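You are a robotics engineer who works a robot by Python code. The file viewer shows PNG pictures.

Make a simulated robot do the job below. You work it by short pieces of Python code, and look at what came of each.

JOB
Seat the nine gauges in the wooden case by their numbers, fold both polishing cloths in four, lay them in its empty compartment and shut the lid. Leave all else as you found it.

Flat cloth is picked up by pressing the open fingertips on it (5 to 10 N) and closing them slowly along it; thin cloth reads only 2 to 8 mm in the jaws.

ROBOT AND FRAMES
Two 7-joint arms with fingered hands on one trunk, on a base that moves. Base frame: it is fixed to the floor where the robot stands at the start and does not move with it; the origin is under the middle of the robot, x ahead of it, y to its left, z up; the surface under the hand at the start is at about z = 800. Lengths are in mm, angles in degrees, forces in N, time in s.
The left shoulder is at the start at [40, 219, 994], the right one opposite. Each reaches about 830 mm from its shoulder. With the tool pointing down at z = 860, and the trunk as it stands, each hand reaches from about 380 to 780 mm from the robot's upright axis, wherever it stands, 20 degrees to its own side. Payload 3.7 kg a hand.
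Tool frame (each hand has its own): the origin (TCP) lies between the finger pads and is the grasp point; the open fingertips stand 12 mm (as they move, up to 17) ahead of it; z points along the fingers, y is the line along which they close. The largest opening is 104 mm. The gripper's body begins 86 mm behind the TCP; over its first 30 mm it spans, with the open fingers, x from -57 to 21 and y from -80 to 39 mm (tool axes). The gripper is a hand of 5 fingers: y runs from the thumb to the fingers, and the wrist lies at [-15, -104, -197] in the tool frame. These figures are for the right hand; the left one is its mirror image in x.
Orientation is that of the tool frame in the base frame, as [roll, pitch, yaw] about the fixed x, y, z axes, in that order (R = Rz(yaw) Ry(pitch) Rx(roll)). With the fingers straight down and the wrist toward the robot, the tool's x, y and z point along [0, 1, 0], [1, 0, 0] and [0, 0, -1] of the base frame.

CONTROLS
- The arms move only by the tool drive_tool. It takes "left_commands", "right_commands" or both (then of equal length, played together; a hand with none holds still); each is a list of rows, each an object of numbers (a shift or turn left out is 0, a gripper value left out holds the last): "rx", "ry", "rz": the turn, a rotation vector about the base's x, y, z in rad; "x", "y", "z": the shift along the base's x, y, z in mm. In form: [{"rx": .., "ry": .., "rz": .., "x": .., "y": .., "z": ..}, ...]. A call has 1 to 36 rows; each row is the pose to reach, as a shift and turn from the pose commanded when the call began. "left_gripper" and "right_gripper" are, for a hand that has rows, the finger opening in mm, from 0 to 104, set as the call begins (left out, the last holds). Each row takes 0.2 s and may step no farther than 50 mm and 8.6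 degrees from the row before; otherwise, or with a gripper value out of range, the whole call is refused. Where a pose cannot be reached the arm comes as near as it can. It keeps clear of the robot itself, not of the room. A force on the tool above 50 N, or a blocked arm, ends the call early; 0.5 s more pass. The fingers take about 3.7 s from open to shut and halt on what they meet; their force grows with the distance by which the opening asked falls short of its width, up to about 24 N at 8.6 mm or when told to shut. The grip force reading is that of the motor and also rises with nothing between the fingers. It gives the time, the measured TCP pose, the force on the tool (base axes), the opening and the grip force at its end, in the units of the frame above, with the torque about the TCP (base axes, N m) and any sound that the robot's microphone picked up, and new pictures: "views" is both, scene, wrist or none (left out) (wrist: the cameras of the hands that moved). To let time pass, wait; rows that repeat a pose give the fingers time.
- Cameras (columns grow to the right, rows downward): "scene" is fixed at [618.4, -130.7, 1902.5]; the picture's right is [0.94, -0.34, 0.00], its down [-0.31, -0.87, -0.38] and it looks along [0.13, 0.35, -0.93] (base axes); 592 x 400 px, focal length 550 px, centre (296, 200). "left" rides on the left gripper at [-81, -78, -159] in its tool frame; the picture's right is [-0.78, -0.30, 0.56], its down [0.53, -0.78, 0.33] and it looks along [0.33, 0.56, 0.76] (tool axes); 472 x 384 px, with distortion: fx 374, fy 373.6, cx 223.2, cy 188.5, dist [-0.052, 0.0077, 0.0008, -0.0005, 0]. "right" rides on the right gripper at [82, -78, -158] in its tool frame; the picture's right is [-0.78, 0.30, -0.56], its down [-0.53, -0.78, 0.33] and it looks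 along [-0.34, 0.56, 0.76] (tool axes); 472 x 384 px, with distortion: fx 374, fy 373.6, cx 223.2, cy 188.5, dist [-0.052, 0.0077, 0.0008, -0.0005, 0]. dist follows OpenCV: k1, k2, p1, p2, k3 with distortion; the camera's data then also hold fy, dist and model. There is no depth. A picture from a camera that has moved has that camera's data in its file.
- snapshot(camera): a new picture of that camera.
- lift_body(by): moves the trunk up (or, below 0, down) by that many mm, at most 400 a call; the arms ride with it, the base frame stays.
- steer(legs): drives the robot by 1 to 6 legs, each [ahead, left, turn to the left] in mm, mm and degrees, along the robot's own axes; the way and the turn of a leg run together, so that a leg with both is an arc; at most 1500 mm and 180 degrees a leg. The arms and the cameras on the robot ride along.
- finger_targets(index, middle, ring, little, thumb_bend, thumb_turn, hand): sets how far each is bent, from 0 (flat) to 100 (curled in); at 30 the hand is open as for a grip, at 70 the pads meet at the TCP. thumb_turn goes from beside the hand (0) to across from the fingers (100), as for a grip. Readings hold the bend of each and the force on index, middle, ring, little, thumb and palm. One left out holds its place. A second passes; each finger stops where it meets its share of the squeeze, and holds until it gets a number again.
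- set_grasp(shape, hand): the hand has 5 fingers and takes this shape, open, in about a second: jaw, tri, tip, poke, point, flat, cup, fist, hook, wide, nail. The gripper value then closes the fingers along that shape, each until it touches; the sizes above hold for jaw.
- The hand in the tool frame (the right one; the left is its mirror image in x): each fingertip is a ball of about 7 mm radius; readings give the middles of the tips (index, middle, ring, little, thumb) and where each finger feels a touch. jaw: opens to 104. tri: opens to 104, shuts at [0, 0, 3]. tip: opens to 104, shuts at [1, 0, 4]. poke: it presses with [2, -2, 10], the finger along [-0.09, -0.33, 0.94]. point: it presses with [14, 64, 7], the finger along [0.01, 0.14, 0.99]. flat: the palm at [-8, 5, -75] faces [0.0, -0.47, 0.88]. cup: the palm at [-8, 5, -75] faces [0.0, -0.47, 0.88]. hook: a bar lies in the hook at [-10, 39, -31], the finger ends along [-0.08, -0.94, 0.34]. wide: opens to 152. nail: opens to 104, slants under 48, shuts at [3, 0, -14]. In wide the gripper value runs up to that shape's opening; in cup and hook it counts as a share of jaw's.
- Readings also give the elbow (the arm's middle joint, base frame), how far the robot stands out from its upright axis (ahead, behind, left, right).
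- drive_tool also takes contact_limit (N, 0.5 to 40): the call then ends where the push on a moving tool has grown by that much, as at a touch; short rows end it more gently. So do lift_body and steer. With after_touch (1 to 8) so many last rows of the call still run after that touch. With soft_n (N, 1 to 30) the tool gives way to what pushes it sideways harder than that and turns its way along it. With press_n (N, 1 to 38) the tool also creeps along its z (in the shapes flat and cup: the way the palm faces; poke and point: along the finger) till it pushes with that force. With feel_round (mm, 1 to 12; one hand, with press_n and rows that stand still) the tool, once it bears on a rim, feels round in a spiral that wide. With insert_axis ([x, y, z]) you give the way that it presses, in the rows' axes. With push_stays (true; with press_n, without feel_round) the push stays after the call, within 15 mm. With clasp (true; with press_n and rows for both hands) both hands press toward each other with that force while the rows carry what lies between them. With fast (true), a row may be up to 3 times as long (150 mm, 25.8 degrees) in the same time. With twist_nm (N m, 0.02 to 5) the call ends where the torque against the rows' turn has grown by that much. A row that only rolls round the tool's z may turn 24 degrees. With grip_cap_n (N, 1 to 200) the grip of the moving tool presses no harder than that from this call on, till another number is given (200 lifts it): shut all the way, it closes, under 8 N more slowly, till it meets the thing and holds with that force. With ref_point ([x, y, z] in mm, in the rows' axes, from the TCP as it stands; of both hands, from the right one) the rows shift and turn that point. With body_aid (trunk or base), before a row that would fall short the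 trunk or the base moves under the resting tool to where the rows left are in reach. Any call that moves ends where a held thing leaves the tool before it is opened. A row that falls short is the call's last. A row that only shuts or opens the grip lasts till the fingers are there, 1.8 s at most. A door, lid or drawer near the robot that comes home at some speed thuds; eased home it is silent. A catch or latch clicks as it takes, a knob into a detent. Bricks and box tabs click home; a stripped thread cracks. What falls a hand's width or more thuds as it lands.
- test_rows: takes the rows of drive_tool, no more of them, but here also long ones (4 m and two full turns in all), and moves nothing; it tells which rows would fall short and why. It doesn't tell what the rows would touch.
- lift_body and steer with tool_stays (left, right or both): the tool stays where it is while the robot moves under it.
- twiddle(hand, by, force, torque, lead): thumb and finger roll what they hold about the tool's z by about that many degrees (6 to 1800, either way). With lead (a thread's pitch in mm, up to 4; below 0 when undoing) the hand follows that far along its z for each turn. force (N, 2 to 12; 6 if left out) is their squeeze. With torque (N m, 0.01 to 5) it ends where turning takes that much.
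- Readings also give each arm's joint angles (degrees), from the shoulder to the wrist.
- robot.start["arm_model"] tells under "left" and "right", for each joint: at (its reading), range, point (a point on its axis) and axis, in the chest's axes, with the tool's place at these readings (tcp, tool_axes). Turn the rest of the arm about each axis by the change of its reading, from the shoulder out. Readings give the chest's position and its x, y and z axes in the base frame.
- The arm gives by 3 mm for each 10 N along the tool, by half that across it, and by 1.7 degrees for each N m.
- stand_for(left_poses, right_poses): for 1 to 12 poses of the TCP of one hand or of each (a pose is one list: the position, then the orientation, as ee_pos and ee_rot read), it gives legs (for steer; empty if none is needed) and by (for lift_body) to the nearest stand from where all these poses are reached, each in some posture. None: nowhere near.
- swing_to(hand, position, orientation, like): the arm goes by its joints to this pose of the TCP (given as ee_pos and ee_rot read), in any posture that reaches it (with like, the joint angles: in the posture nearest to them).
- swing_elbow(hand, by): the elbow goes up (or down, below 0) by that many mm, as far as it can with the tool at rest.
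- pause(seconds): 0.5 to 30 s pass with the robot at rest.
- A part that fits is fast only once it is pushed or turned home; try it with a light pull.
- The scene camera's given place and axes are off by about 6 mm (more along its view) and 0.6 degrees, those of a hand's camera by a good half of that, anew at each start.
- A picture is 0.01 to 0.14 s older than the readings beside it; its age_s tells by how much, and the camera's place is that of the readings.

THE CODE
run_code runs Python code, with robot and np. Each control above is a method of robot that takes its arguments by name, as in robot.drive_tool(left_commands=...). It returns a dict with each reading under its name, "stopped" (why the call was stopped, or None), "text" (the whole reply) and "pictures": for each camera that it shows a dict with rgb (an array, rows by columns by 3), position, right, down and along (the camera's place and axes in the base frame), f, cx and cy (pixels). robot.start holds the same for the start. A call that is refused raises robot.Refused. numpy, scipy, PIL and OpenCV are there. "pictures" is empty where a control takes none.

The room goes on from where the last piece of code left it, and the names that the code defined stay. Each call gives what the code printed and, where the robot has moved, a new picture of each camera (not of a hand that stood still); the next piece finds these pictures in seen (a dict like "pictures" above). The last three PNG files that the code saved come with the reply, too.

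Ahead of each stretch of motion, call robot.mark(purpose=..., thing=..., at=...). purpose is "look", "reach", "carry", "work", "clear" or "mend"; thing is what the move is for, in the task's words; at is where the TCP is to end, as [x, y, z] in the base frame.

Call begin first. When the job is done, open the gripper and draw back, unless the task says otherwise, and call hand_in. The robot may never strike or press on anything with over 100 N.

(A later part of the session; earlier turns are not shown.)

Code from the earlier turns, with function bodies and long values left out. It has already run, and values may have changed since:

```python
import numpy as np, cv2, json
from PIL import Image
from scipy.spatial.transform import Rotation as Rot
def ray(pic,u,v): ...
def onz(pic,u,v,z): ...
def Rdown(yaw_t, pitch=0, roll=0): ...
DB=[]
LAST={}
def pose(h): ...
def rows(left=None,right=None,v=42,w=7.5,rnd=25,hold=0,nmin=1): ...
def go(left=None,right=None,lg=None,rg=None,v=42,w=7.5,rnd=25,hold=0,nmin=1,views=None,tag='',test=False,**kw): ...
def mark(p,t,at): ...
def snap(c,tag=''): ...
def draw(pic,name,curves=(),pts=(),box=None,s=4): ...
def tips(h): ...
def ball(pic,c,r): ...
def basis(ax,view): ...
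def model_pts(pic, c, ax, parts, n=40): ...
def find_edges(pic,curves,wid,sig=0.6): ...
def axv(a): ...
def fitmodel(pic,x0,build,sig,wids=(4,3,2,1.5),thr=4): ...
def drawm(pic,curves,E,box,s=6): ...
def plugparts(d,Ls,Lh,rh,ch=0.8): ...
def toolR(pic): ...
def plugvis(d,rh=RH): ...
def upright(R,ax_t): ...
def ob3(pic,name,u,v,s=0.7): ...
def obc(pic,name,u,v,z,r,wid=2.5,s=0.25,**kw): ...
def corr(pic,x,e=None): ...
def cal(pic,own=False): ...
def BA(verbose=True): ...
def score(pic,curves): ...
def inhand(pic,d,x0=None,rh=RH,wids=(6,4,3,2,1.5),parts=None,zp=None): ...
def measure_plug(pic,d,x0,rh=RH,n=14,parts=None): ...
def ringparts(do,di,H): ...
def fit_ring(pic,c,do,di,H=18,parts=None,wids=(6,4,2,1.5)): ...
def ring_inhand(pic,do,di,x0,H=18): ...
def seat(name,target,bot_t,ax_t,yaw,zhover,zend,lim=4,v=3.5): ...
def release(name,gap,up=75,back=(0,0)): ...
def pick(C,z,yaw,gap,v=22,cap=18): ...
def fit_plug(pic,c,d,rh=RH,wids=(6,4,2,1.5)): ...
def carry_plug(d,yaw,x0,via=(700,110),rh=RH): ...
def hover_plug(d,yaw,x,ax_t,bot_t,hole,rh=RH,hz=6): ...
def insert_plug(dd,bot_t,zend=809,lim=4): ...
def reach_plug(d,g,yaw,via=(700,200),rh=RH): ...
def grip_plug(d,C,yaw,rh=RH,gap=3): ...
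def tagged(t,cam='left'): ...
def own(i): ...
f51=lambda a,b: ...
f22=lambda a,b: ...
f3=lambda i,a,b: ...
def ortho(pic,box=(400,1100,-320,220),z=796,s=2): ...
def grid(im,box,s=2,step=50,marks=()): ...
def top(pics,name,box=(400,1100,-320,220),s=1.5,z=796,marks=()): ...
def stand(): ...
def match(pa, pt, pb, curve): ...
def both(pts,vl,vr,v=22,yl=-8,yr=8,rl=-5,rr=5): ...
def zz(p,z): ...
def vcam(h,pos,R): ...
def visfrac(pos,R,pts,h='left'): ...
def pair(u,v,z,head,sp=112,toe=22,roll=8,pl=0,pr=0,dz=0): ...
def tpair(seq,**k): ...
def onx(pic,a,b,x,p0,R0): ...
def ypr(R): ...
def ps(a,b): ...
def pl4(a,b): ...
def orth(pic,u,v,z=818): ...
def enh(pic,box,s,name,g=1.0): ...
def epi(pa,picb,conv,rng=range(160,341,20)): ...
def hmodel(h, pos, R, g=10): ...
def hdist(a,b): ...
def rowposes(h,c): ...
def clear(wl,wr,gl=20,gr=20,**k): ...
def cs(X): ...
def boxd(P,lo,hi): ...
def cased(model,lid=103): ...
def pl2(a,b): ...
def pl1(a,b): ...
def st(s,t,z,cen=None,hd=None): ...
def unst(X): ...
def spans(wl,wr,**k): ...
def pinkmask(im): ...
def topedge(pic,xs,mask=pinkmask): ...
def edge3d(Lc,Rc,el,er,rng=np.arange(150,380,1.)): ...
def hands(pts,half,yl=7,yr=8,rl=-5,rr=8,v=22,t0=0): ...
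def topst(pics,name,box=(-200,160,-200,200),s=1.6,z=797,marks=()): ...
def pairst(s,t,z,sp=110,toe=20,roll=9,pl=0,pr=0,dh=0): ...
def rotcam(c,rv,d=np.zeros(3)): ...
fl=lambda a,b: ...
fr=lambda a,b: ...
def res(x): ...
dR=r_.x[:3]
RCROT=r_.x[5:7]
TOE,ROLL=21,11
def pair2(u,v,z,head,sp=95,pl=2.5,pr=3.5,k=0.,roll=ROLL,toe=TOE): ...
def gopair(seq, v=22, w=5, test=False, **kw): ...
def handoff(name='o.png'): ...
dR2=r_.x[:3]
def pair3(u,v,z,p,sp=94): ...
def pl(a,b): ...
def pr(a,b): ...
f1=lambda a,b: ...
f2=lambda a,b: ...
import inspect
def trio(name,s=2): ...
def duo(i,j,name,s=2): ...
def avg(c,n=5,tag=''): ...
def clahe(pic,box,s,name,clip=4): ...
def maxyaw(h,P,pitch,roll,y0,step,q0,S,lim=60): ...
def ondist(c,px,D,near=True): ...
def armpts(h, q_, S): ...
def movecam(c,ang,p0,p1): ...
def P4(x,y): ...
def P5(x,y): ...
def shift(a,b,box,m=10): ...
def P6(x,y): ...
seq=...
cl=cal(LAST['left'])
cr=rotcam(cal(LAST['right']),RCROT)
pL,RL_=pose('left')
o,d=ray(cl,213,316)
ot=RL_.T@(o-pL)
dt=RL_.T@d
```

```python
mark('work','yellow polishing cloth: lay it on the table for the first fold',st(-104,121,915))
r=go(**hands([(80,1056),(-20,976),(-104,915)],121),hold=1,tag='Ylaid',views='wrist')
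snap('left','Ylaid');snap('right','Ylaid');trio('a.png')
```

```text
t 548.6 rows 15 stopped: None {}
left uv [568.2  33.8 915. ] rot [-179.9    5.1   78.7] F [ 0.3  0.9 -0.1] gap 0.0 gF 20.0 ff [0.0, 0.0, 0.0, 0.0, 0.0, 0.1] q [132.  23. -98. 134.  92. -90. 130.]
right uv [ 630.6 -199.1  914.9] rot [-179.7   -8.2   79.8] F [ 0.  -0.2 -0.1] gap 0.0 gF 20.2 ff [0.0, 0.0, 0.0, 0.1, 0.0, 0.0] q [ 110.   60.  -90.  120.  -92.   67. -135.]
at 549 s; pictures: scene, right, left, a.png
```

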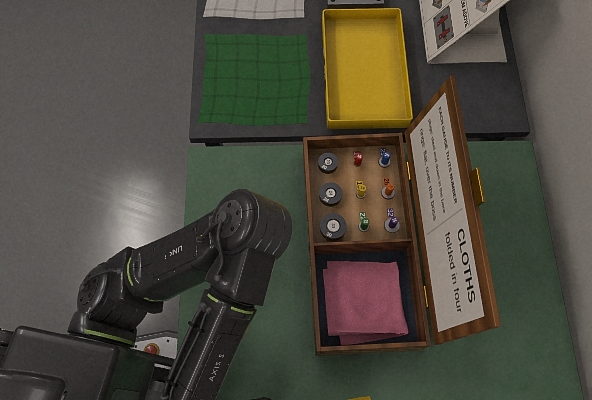

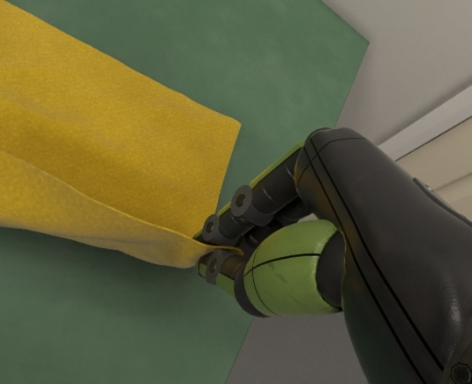

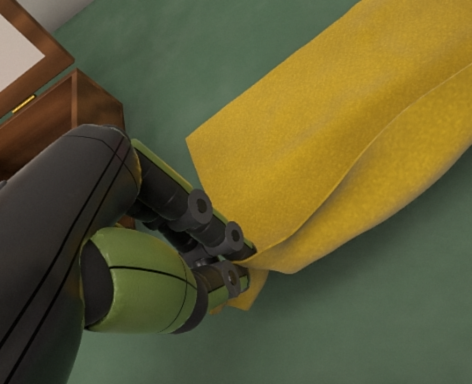

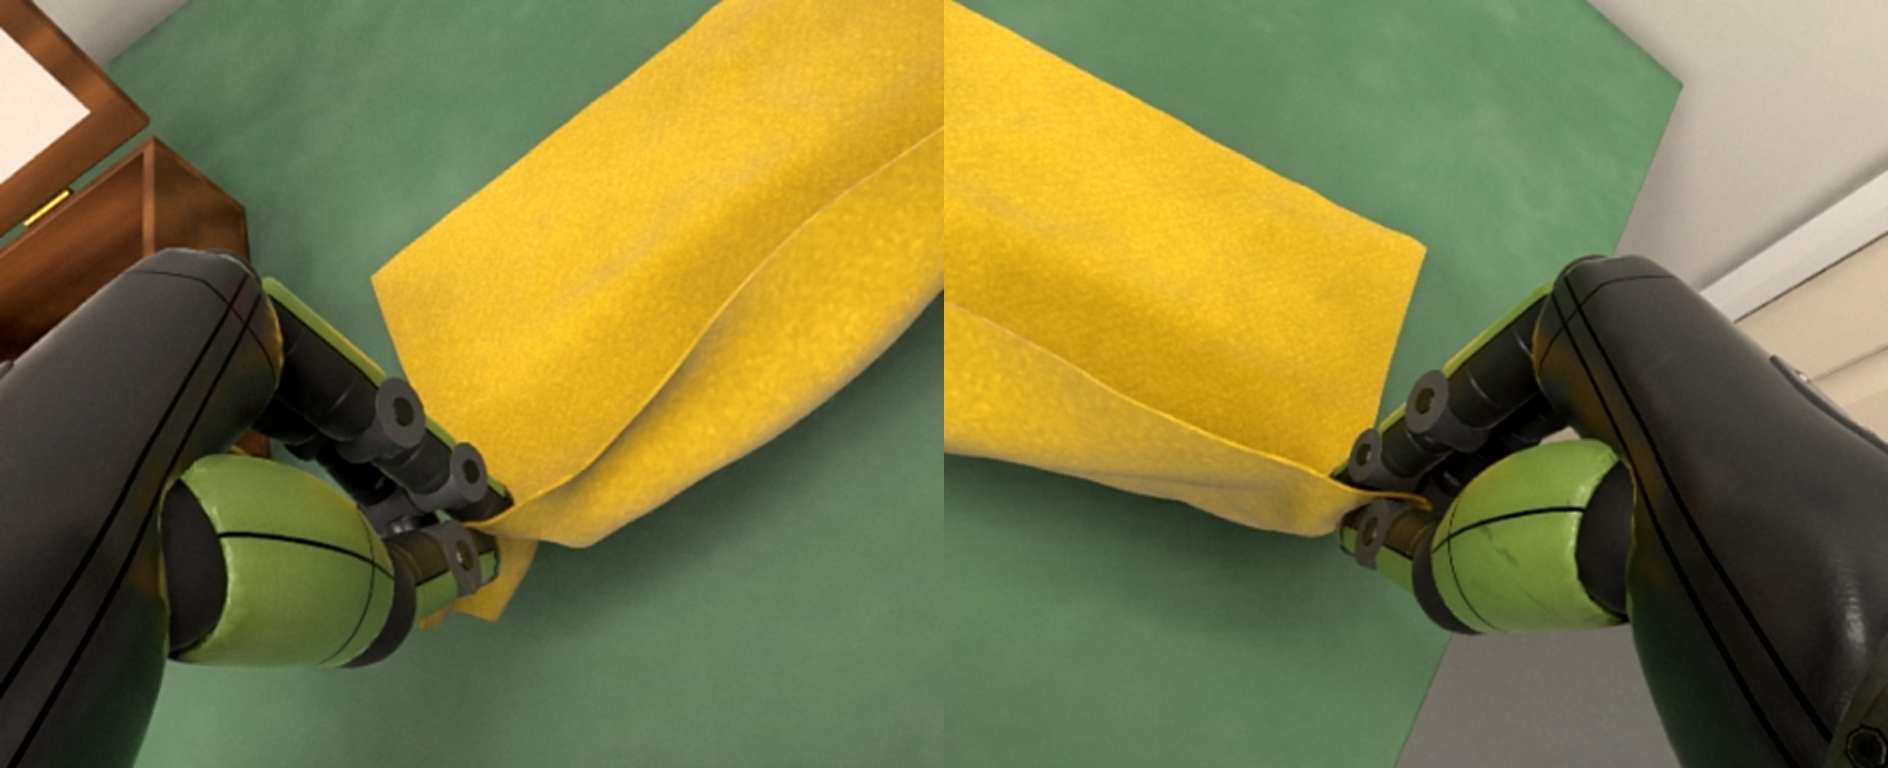

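```python
cl=cal(LAST['left']);cr=rotcam(cal(LAST['right']),RCROT);cr0=cal(LAST['right'])
topst([cl,cr],'a.png',box=(-160,160,-200,200),s=2)
for n,c_,pxs in (('L',cl,[(185.7,138.7),(203,190),(270,73),(361,0)]),('R',cr,[(241,123.5),(215.5,212),(120,60),(3,0)]),('R0',cr0,[(241,123.5),(215.5,212),(120,60),(3,0)])):
    print(n,[unst(onz(c_,*p,797)).round(1) for p in pxs])
print('scene',[unst(onz(cal(seen['scene'] if False else snap('scene','Ylaid')),*p,797)).round(1) for p in [(370,396.5)]])
topst([cal(DB[202]),rotcam(cal(DB[201]),RCROT)],'b.png',box=(-160,160,-200,200),s=2)
topst([cal(DB[208]),rotcam(cal(DB[207]),RCROT)],'c.png',box=(-160,160,-200,200),s=2)
print(unst(DB[205]['ee'][0]),unst(DB[204]['ee'][0]),DB[205]['ee'][1],DB[204]['ee'][1],unst(DB[208]['ee'][0]),unst(DB[207]['ee'][0]))
```

```text
L [array([102.8, 133.9, 797. ]), array([ 32.6, 144.1, 797. ]), array([ 98.1,  21.8, 797. ]), array([ 96.6, -90.2, 797. ])]
R [array([  99.1, -164.3,  797. ]), array([ -15.1, -158.6,  797. ]), array([101.7, -24. , 797. ]), array([103.3,  90.9, 797. ])]
R0 [array([  98.6, -155.7,  797. ]), array([ -14.9, -151.3,  797. ]), array([101.8, -16. , 797. ]), array([104.1, 100.1, 797. ])]
scene [array([104.6, 133. , 797. ])]
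[ 79.9 131.6 819.6] [  85.1 -126.8  819.8] [-170.2    3.    84.3] [-170.4   -5.8   80.8] [ 92.9   2.6 889.6] [-39.    3.5 890.5]
at 549 s; pictures: a.png, b.png, c.png
```

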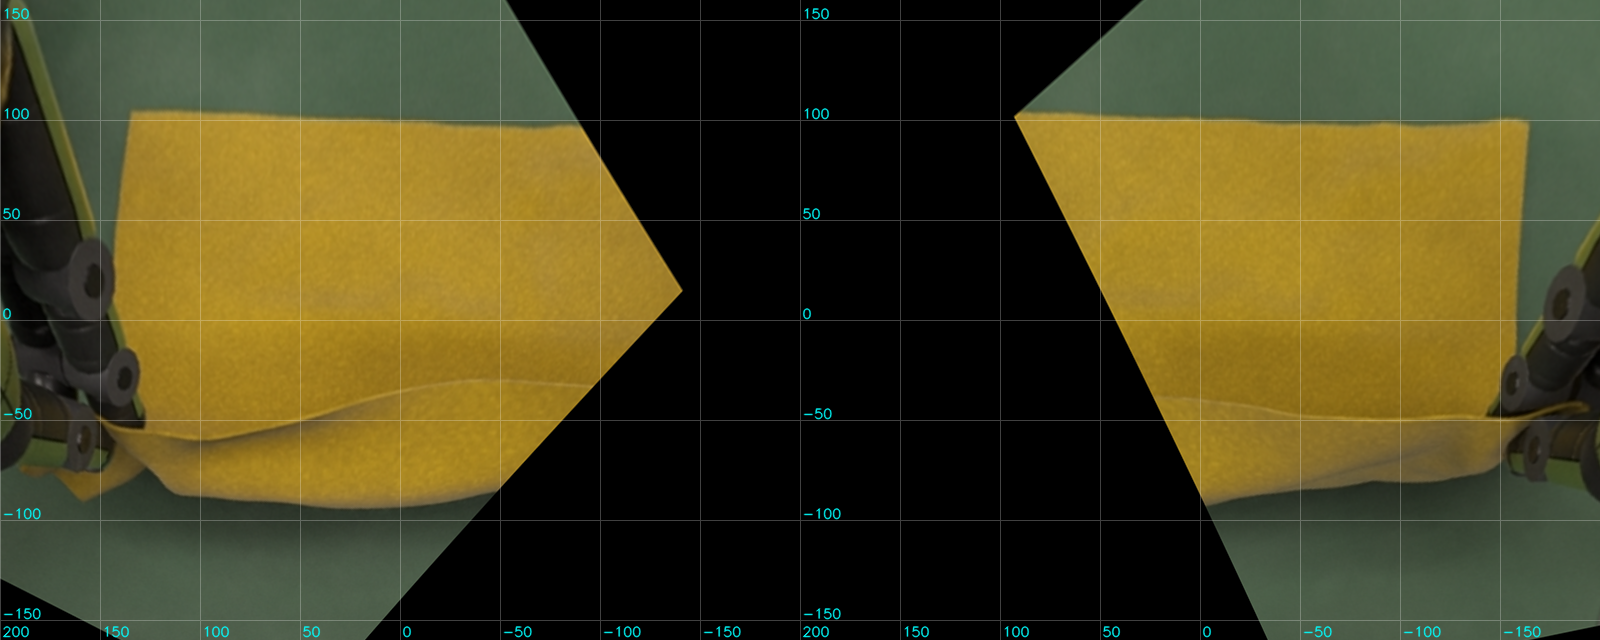

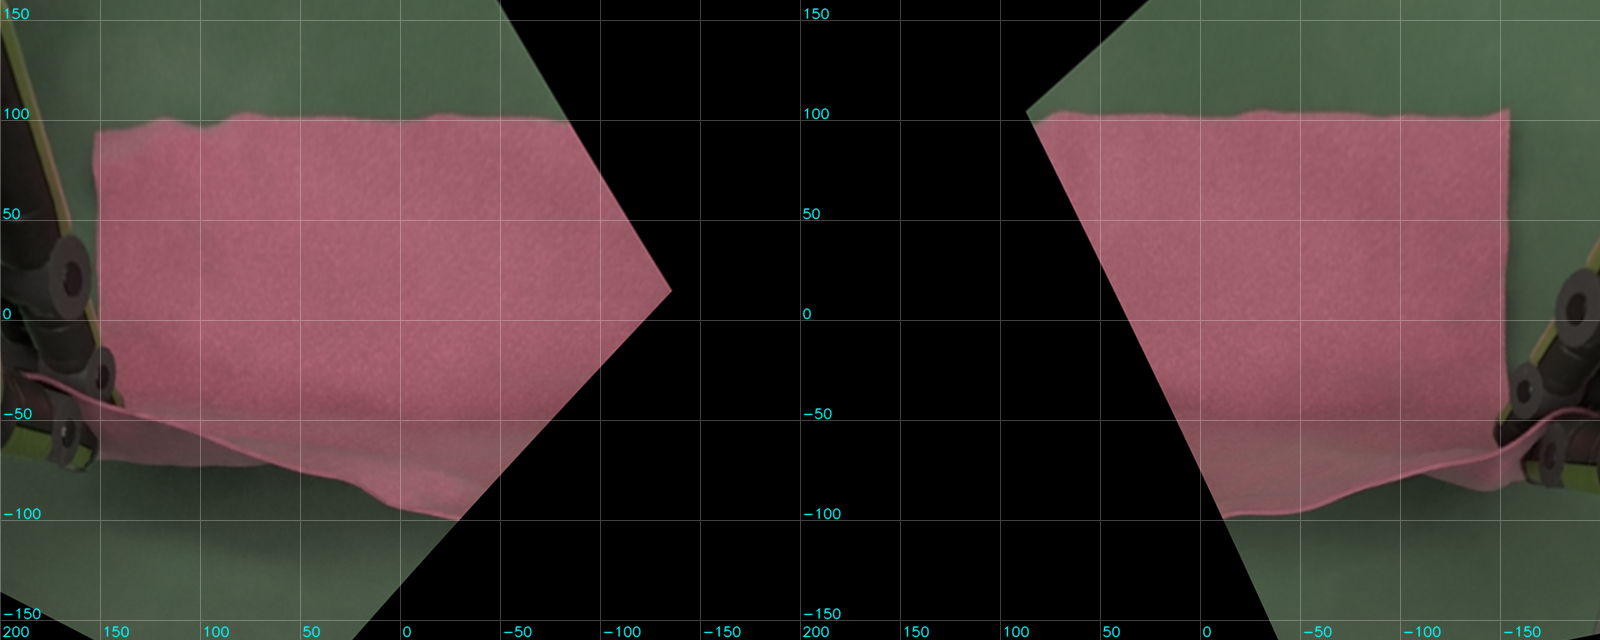

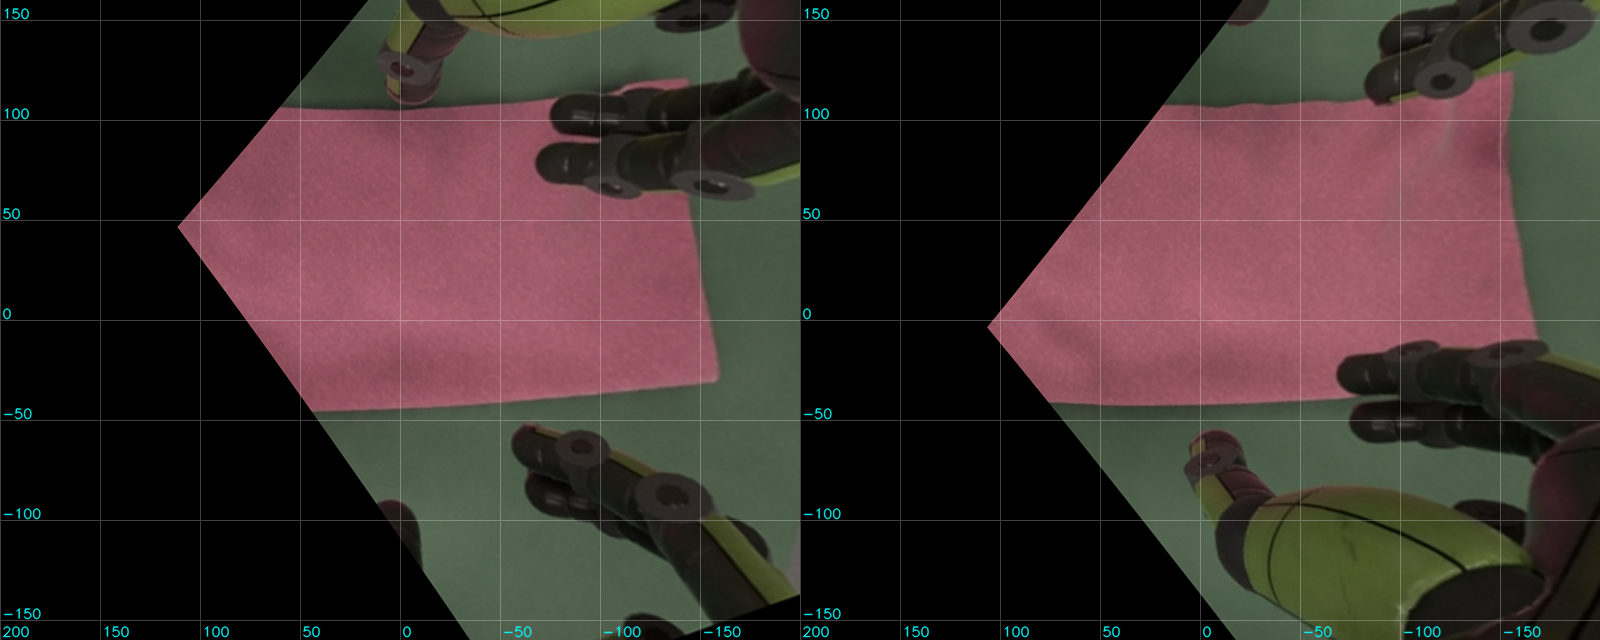

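```python
def toolray(pic,px,ys=(0,)):
    c_=cal(pic);p=np.array(pic['ee'][0]);R_=Rot.from_euler('xyz',pic['ee'][1],degrees=True).as_matrix()
    o,d=ray(c_,*px);ot=R_.T@(o-p);dt=R_.T@d
    return [(ot+dt*(y-ot[1])/dt[1]).round() for y in ys]
def side(ps,box,s,name,g=0.7):
    ims=[]
    for p in ps:
        im=p['rgb'][box[1]:box[3],box[0]:box[2]].astype(np.float32);im=(np.clip(im/np.percentile(im,99.5),0,1)**g*255).astype(np.uint8)
        ims.append(cv2.resize(im,None,fx=s,fy=s,interpolation=cv2.INTER_CUBIC))
    Image.fromarray(np.hstack(ims)).save(name)
side([DB[201],LAST['right']],(160,210,260,290),8,'a.png');side([DB[202],LAST['left']],(180,230,280,330),8,'b.png')
duo(205,204,'c.png')
for px in [(190,238),(205,246),(222,246),(235,249),(243,255)]:print(px,toolray(LAST['right'],px,(4,0,-4)))
for px in [(235,263),(250,260),(270,248)]:print(px,toolray(LAST['left'],px,(4,0,-4)))
```

```text
(190, 238) [array([19.,  4.,  8.]), array([22.,  0., -0.]), array([25., -4., -8.])]
(205, 246) [array([10.,  4.,  7.]), array([13.,  0., -1.]), array([17., -4., -9.])]
(222, 246) [array([ 5.,  4., -3.]), array([  9.,   0., -11.]), array([ 13.,  -4., -18.])]
(235, 249) [array([ 0.,  4., -8.]), array([  4.,   0., -15.]), array([  8.,  -4., -23.])]
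(243, 255) [array([-6.,  4., -7.]), array([ -2.,   0., -14.]), array([  3.,  -4., -22.])]
(235, 263) [array([-1.,  4., 16.]), array([-5.,  0.,  7.]), array([-10.,  -4.,  -2.])]
(250, 260) [array([-7.,  4., 22.]), array([-11.,   0.,  13.]), array([-15.,  -4.,   4.])]
(270, 248) [array([-21.,   4.,  22.]), array([-24.,   0.,  13.]), array([-27.,  -4.,   4.])]
at 549 s; pictures: a.png, b.png, c.png
```

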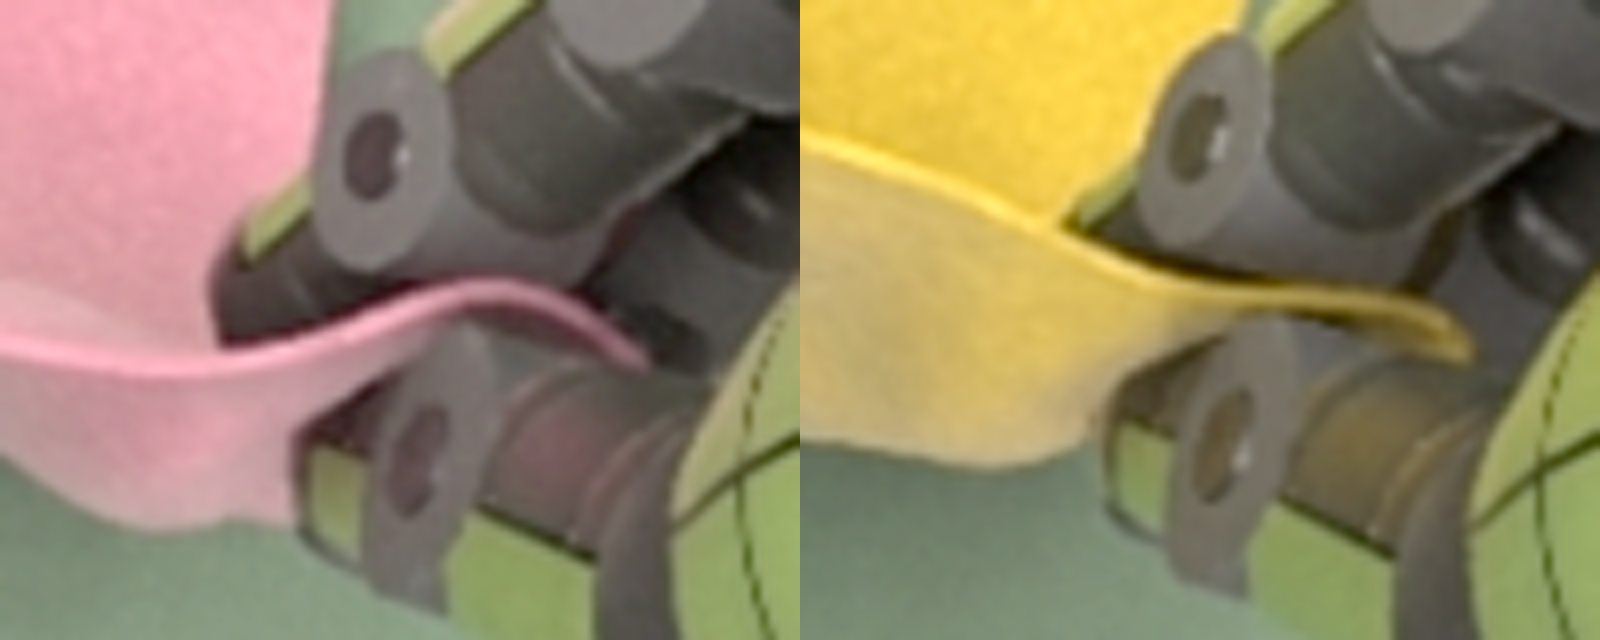

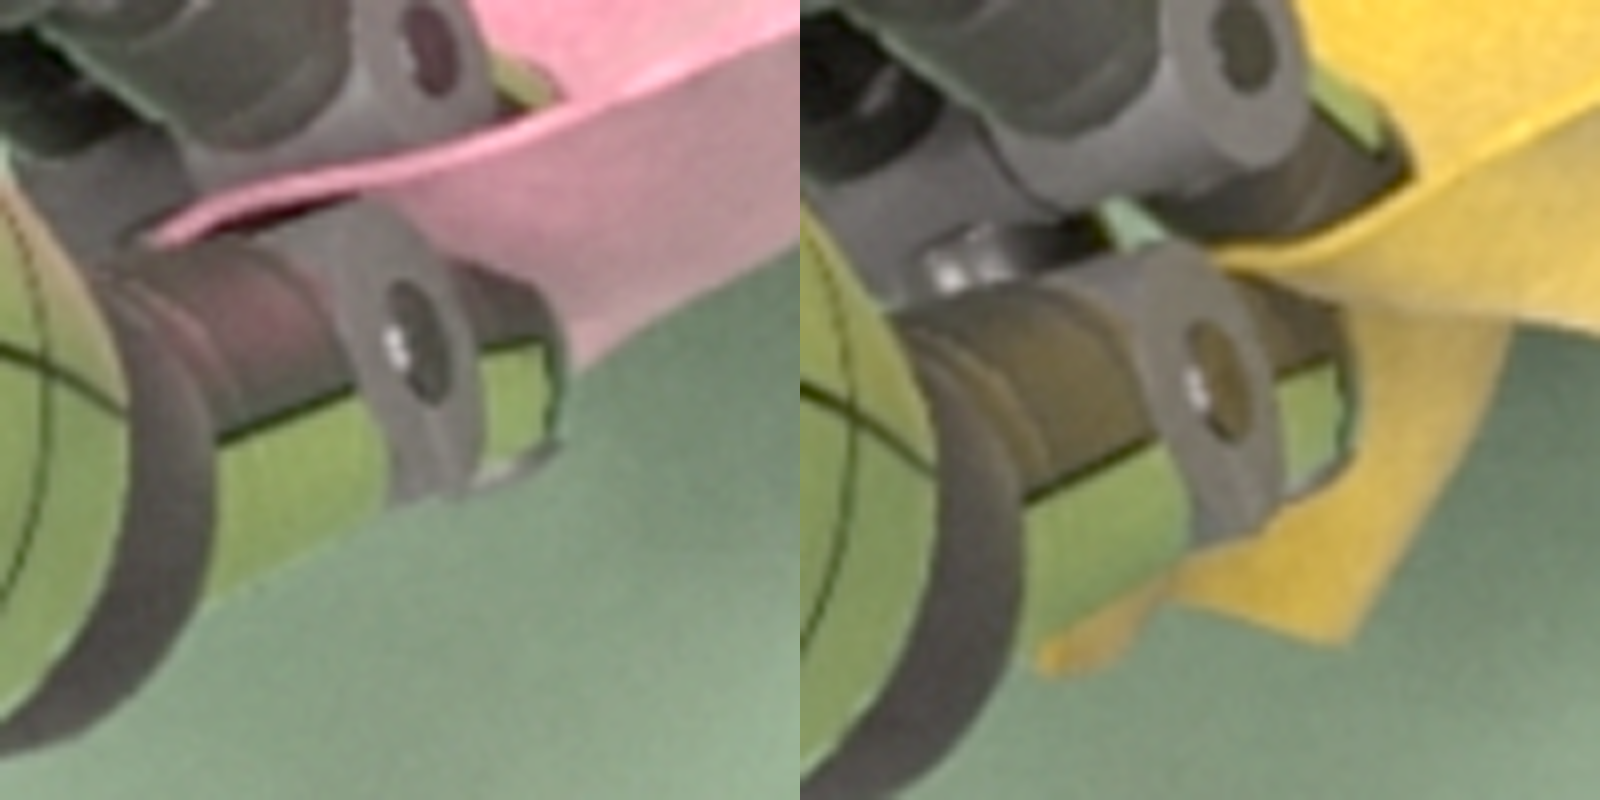

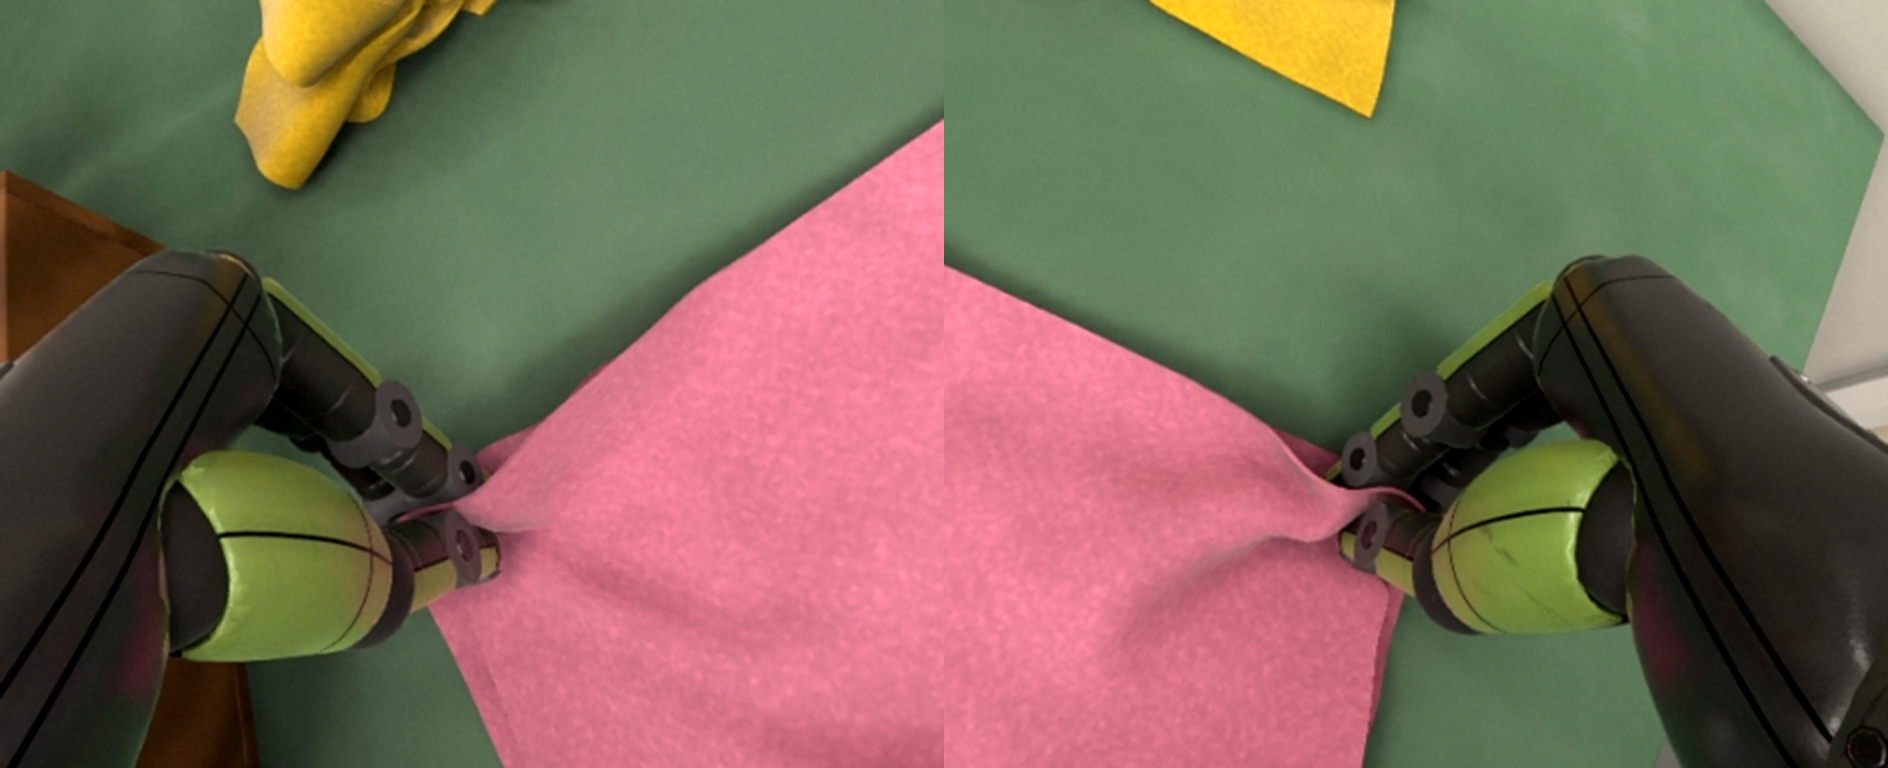

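```python
seq=[((st(4,112,910),Rdown(6,0,-5)),(st(-10,-130,905),Rdown(6,0,8))),
((st(70,106,864),Rdown(5,-5,-4)),(st(47,-135,858),Rdown(5,-5,7))),
((st(94,103,820),Rdown(5,-10,-3)),(st(70,-138,821),Rdown(4,-10,6)))]
gopair(seq,v=20,w=5,test=True)
mark('work','yellow polishing cloth: first fold',st(94,103,820))
r=gopair(seq,v=20,w=5,tag='Yfold1',hold=1)
snap('left','Yfold1');snap('right','Yfold1');trio('a.png')
cl=cal(LAST['left']);cr=rotcam(cal(LAST['right']),RCROT);topst([cl,cr],'b.png',box=(-100,160,-200,200),s=2,z=799)
```

```text
rows 14 span [241, 241, 242, 242, 242, 242, 242, 242, 242, 242, 242, 242, 242, 242]
hand gap (np.float64(57.7), 29, 29)
left {'back': (81, 11), 'front': (91, 16), 'right': (54, 11), 'div': (251, 11), 'gauges': (256, 11), 'lid': (89, 11), 'table': (12,)}
right {'back': (322, 29), 'front': (305, 29), 'right': (298, 29), 'div': (489, 29), 'gauges': (494, 29), 'lid': (312, 29), 'table': (12,)}
every row is in reach
t 552.0 rows 14 stopped: None
left uv [764.7  70.8 819.3] rot [-169.9    3.    76.8] F [-0.3  0.8 -0.3] gap 0.0 gF 19.6 ff [0.0, 0.1, 0.1, 0.0, 0.0, 0.1] q [ 113.   34. -113.  104.   78.  -72.   90.]
right uv [ 803.2 -169.2  821.4] rot [-170.3   -5.9   74.1] F [-0.1 -0.1  0.2] gap 0.0 gF 19.9 ff [0.0, 0.1, 0.0, 0.1, 0.0, 0.0] q [  98.   27.  -97.   74.  -92.   63. -146.]
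at 552 s; pictures: scene, right, left, a.png, b.png
```

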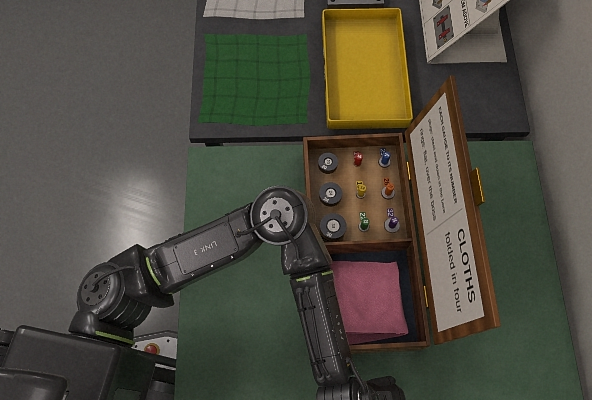

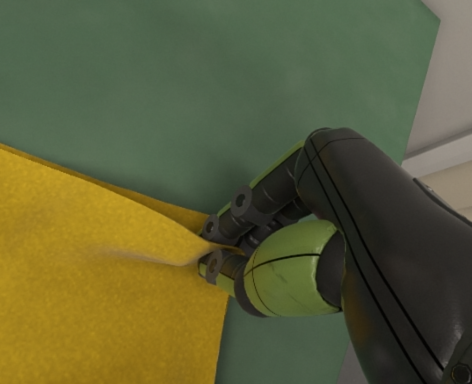

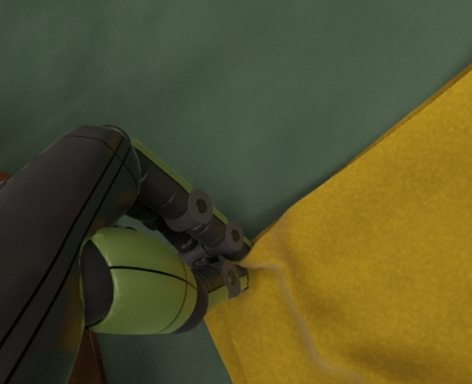

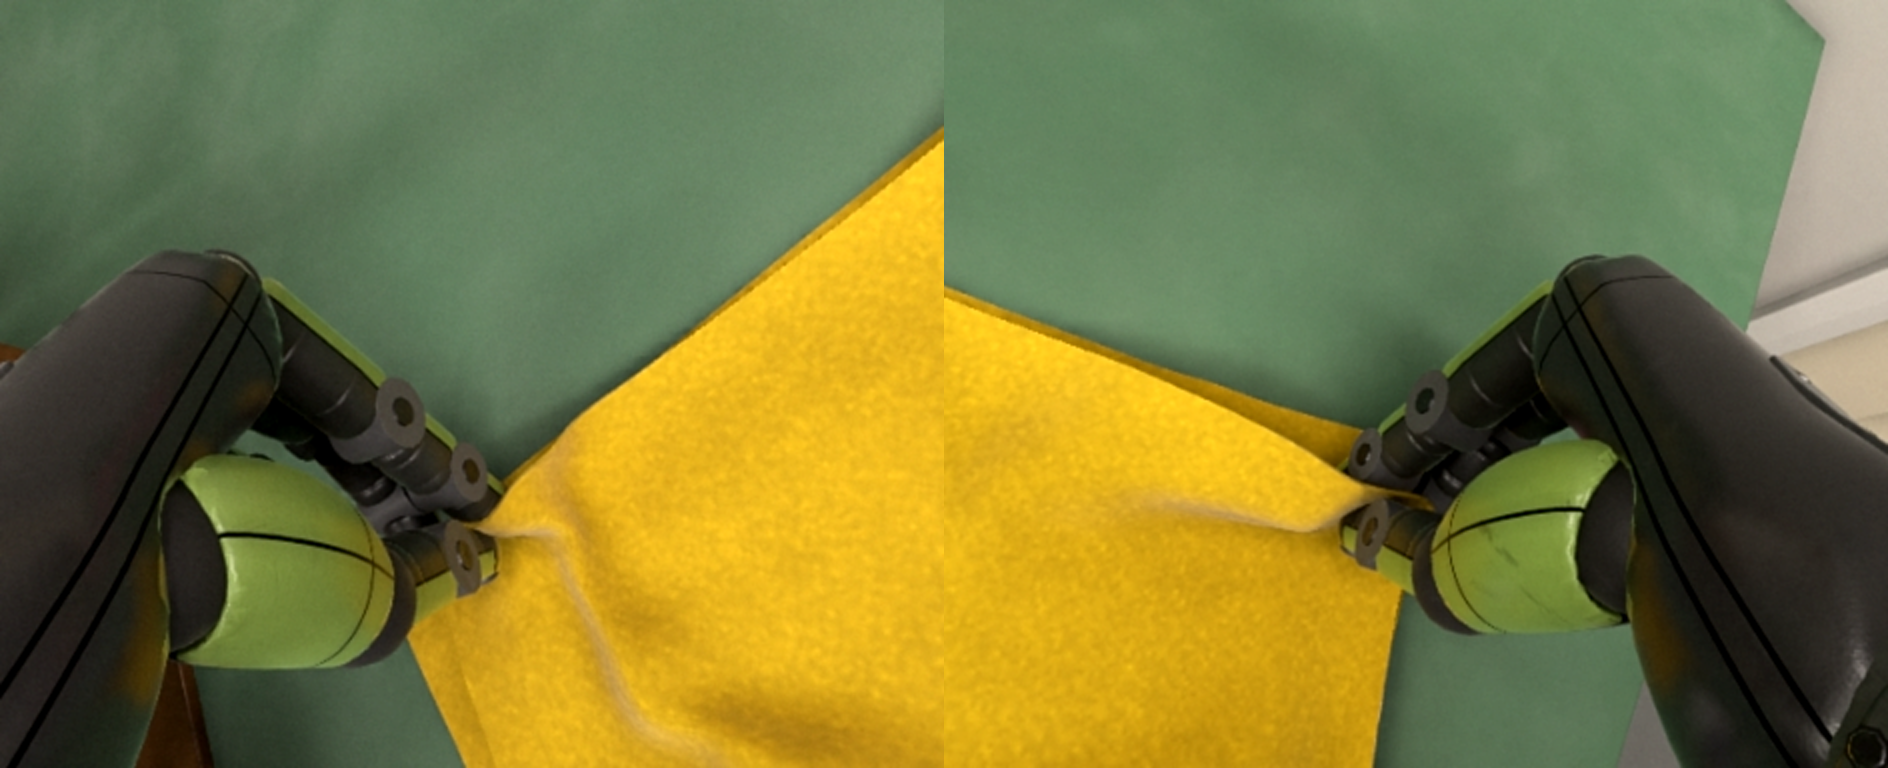

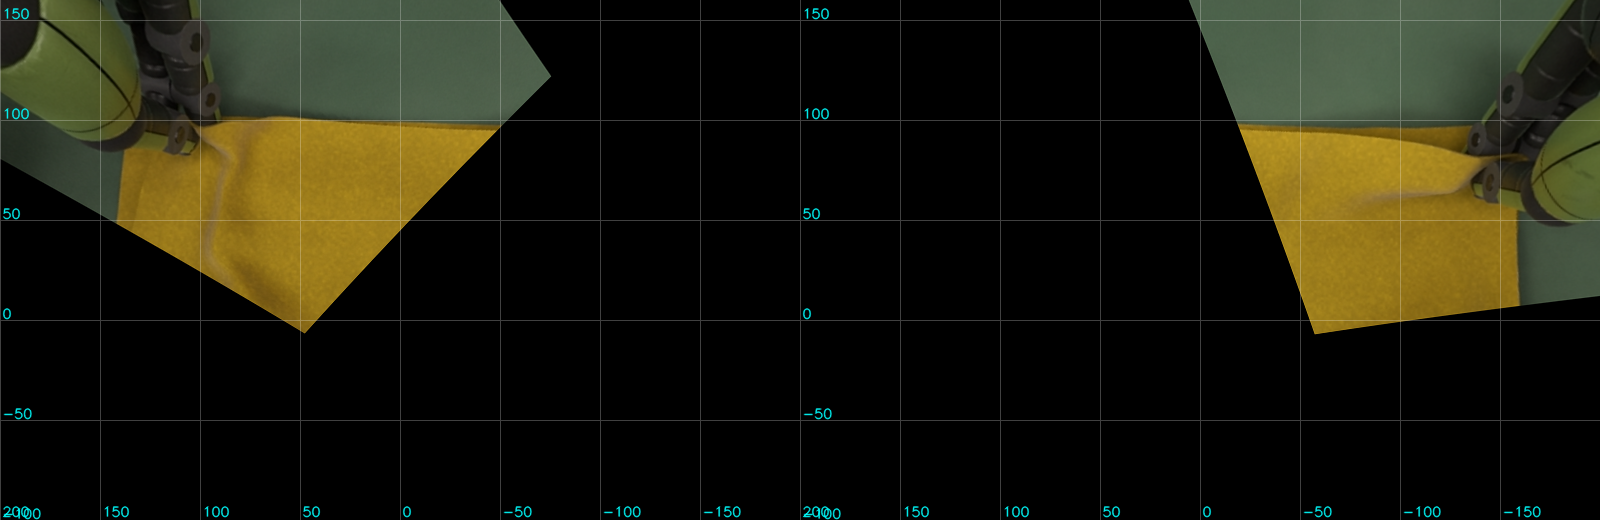

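```python
mark('work','yellow polishing cloth: first fold',st(94,110,819))
r=go(left=[(st(94,110,819),Rdown(5,-10,-3))],v=5,tag='Yfold1b')
mark('clear','yellow polishing cloth',st(96,110,865))
r=go(left=[(st(94,110,819.5),Rdown(5,-10,-3))],right=[(st(70,-138,821.5),Rdown(4,-10,6))],lg=24,rg=24,hold=3,tag='Yrel1',views='wrist')
trio('a.png')
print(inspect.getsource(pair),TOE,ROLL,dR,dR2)
PA,PB=pairst(25,-3,890,132,21,9,2.5,3.5)
print(unst(PA[0]),ypr(PA[1]),unst(PB[0]),ypr(PB[1]))
for i in (207,208,209,210,211,212,214,215):print(DB[i]['tag'],DB[i]['cam'],unst(DB[i]['ee'][0]),ypr(Rot.from_euler('xyz',DB[i]['ee'][1],degrees=True).as_matrix()))
```

```text
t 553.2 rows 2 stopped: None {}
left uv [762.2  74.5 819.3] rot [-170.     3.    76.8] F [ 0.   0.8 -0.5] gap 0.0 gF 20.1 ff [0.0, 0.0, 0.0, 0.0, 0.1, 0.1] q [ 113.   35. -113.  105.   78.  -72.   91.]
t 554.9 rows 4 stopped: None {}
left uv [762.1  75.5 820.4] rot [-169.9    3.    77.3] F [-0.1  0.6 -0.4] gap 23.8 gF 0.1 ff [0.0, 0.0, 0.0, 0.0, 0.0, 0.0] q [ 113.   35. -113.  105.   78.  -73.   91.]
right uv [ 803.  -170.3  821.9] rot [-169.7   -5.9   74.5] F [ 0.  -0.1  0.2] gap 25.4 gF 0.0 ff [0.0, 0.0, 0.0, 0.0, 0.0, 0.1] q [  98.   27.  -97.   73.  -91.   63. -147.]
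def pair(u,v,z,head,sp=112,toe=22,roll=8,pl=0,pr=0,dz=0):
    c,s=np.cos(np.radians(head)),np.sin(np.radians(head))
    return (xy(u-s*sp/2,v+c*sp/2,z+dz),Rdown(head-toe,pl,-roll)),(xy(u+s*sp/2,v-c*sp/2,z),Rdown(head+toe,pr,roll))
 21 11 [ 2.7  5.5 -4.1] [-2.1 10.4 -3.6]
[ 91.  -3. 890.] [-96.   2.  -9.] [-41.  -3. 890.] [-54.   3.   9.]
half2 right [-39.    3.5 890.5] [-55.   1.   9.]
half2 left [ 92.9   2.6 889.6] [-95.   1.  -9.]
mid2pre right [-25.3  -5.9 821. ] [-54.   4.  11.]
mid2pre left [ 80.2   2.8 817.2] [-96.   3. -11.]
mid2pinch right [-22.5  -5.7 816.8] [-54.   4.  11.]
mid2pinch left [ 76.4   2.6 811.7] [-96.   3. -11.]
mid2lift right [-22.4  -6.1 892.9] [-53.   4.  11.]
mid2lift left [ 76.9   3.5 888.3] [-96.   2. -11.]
at 555 s; pictures: scene, right, left, a.png
```

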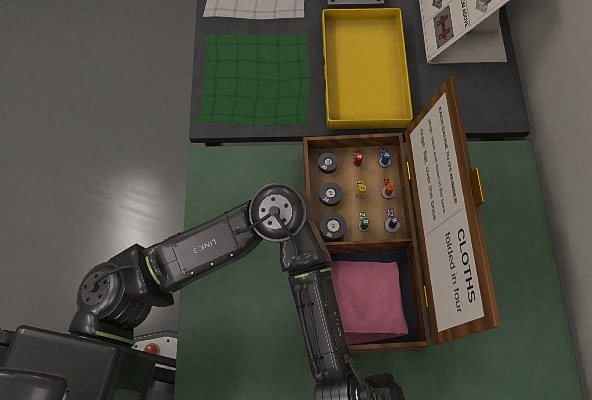

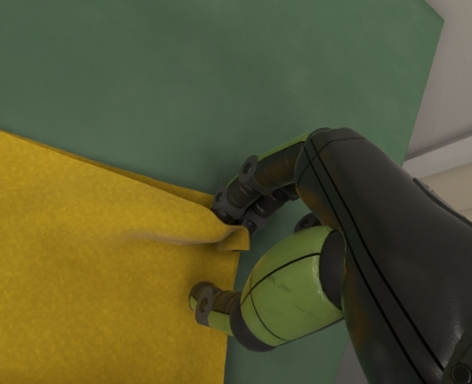

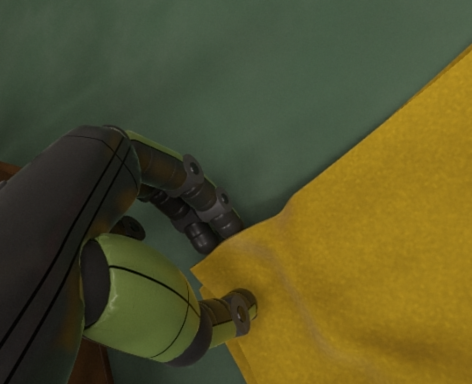

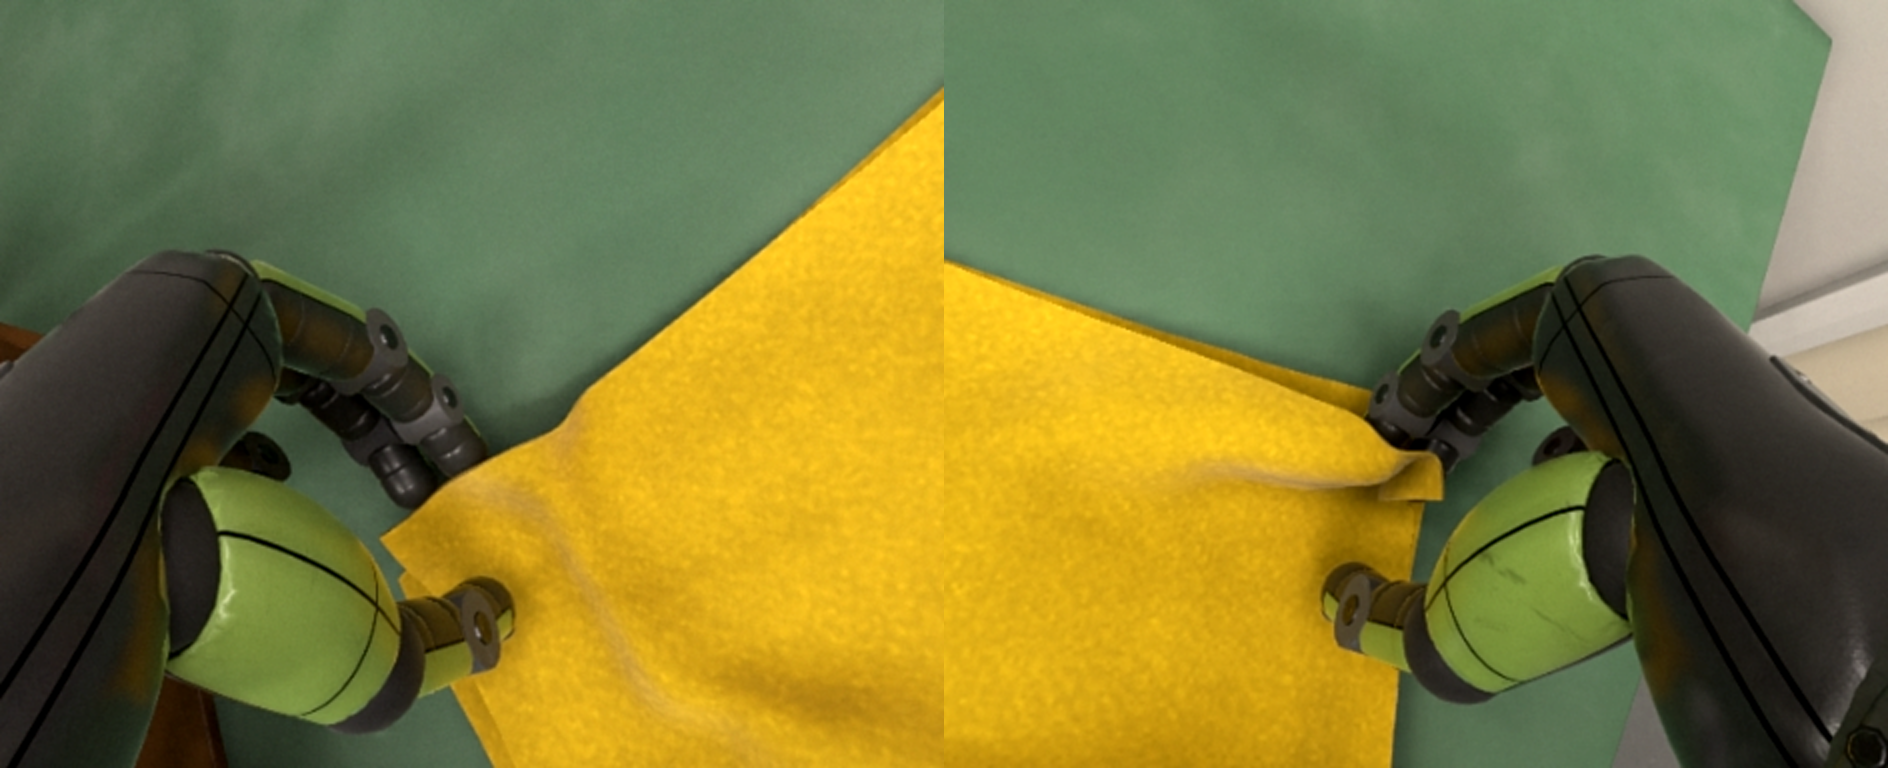

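```python
wl=[(st(108,110,826),Rdown(5,-10,-3),7),(st(112,104,868),Rdown(0,-6,-4),16),(st(104,55,895),Rdown(-48,0,-7)),PA]
wr=[(st(112,-140,827),Rdown(4,-10,6),9),(st(112,-138,868),Rdown(2,-6,6),16),(st(20,-100,895),Rdown(-28,0,8)),PB]
clear(wl,wr,38,38,v=30,w=7.5,rnd=12)
c=rows(wl,wr,30,7.5,12)
D=[cased(hmodel('left',*a,38)) for a in rowposes('left',c)];print({k:min(d[k] for d in D) for k in D[0]})
print(robot.test_rows(**c)['text'][:120])
print([unst(a[0]).round() for a in rowposes('right',c)][:10])
```

```text
hand gap min (np.float64(33.7), 29, 29) rows 19
{'back': (72, 11), 'front': (102, 17), 'right': (47, 15), 'div': (243, 11), 'gauges': (248, 11), 'lid': (77, 11), 'table': (11,)}
every row is in reach
left fingertips at the last pose, as now bent (base frame): [[720.0, -296.0, 888.0], [736.0, -304.
[array([  73., -138.,  822.]), array([  81., -138.,  823.]), array([  88., -139.,  824.]), array([  95., -139.,  825.]), array([ 103., -140.,  826.]), array([ 109., -140.,  829.]), array([ 112., -139.,  841.]), array([ 112., -139.,  854.]), array([ 109., -137.,  868.]), array([  91., -129.,  874.])]
at 555 s; pictures: scene
```

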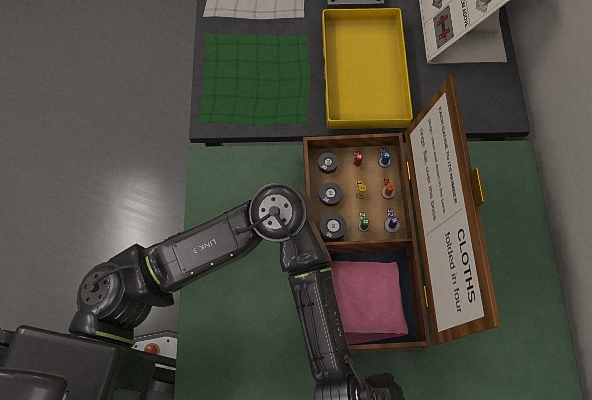

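```python
wr[0]=(st(116,-140,827),Rdown(4,-10,6),10);wr[1]=(st(116,-138,868),Rdown(2,-6,6),16)
mark('reach','midline of the half-folded yellow polishing cloth',PA[0])
r=go(left=wl,right=wr,lg=38,rg=38,v=30,w=7.5,rnd=12,tag='Yhalf')
snap('left','Yhalf');snap('right','Yhalf');snap('scene','Yhalf');trio('a.png')
cl=cal(LAST['left']);cr=rotcam(cal(LAST['right']),RCROT);topst([cl,cr],'b.png',box=(-100,160,-200,200),s=2.2,z=800)
```

```text
t 559.2 rows 19 stopped: None {}
left uv [788.7 -34.5 889.4] rot [177.4   9.  -24.9] F [ 0.1  1.  -0.6] gap 35.3 gF 0.1 ff [0.0, 0.0, 0.0, 0.0, 0.0, 0.1] q [ 96.  19. -84.  55. 124. -78. -45.]
right uv [660.4 -69.3 890.3] rot [176.2  -9.   18.2] F [ 0.3 -0.2  0.3] gap 38.0 gF 0.0 ff [0.0, 0.0, 0.0, 0.0, 0.1, 0.1] q [ 118.   14. -102.  112. -100.  100.  -42.]
at 559 s; pictures: scene, right, left, a.png, b.png
```

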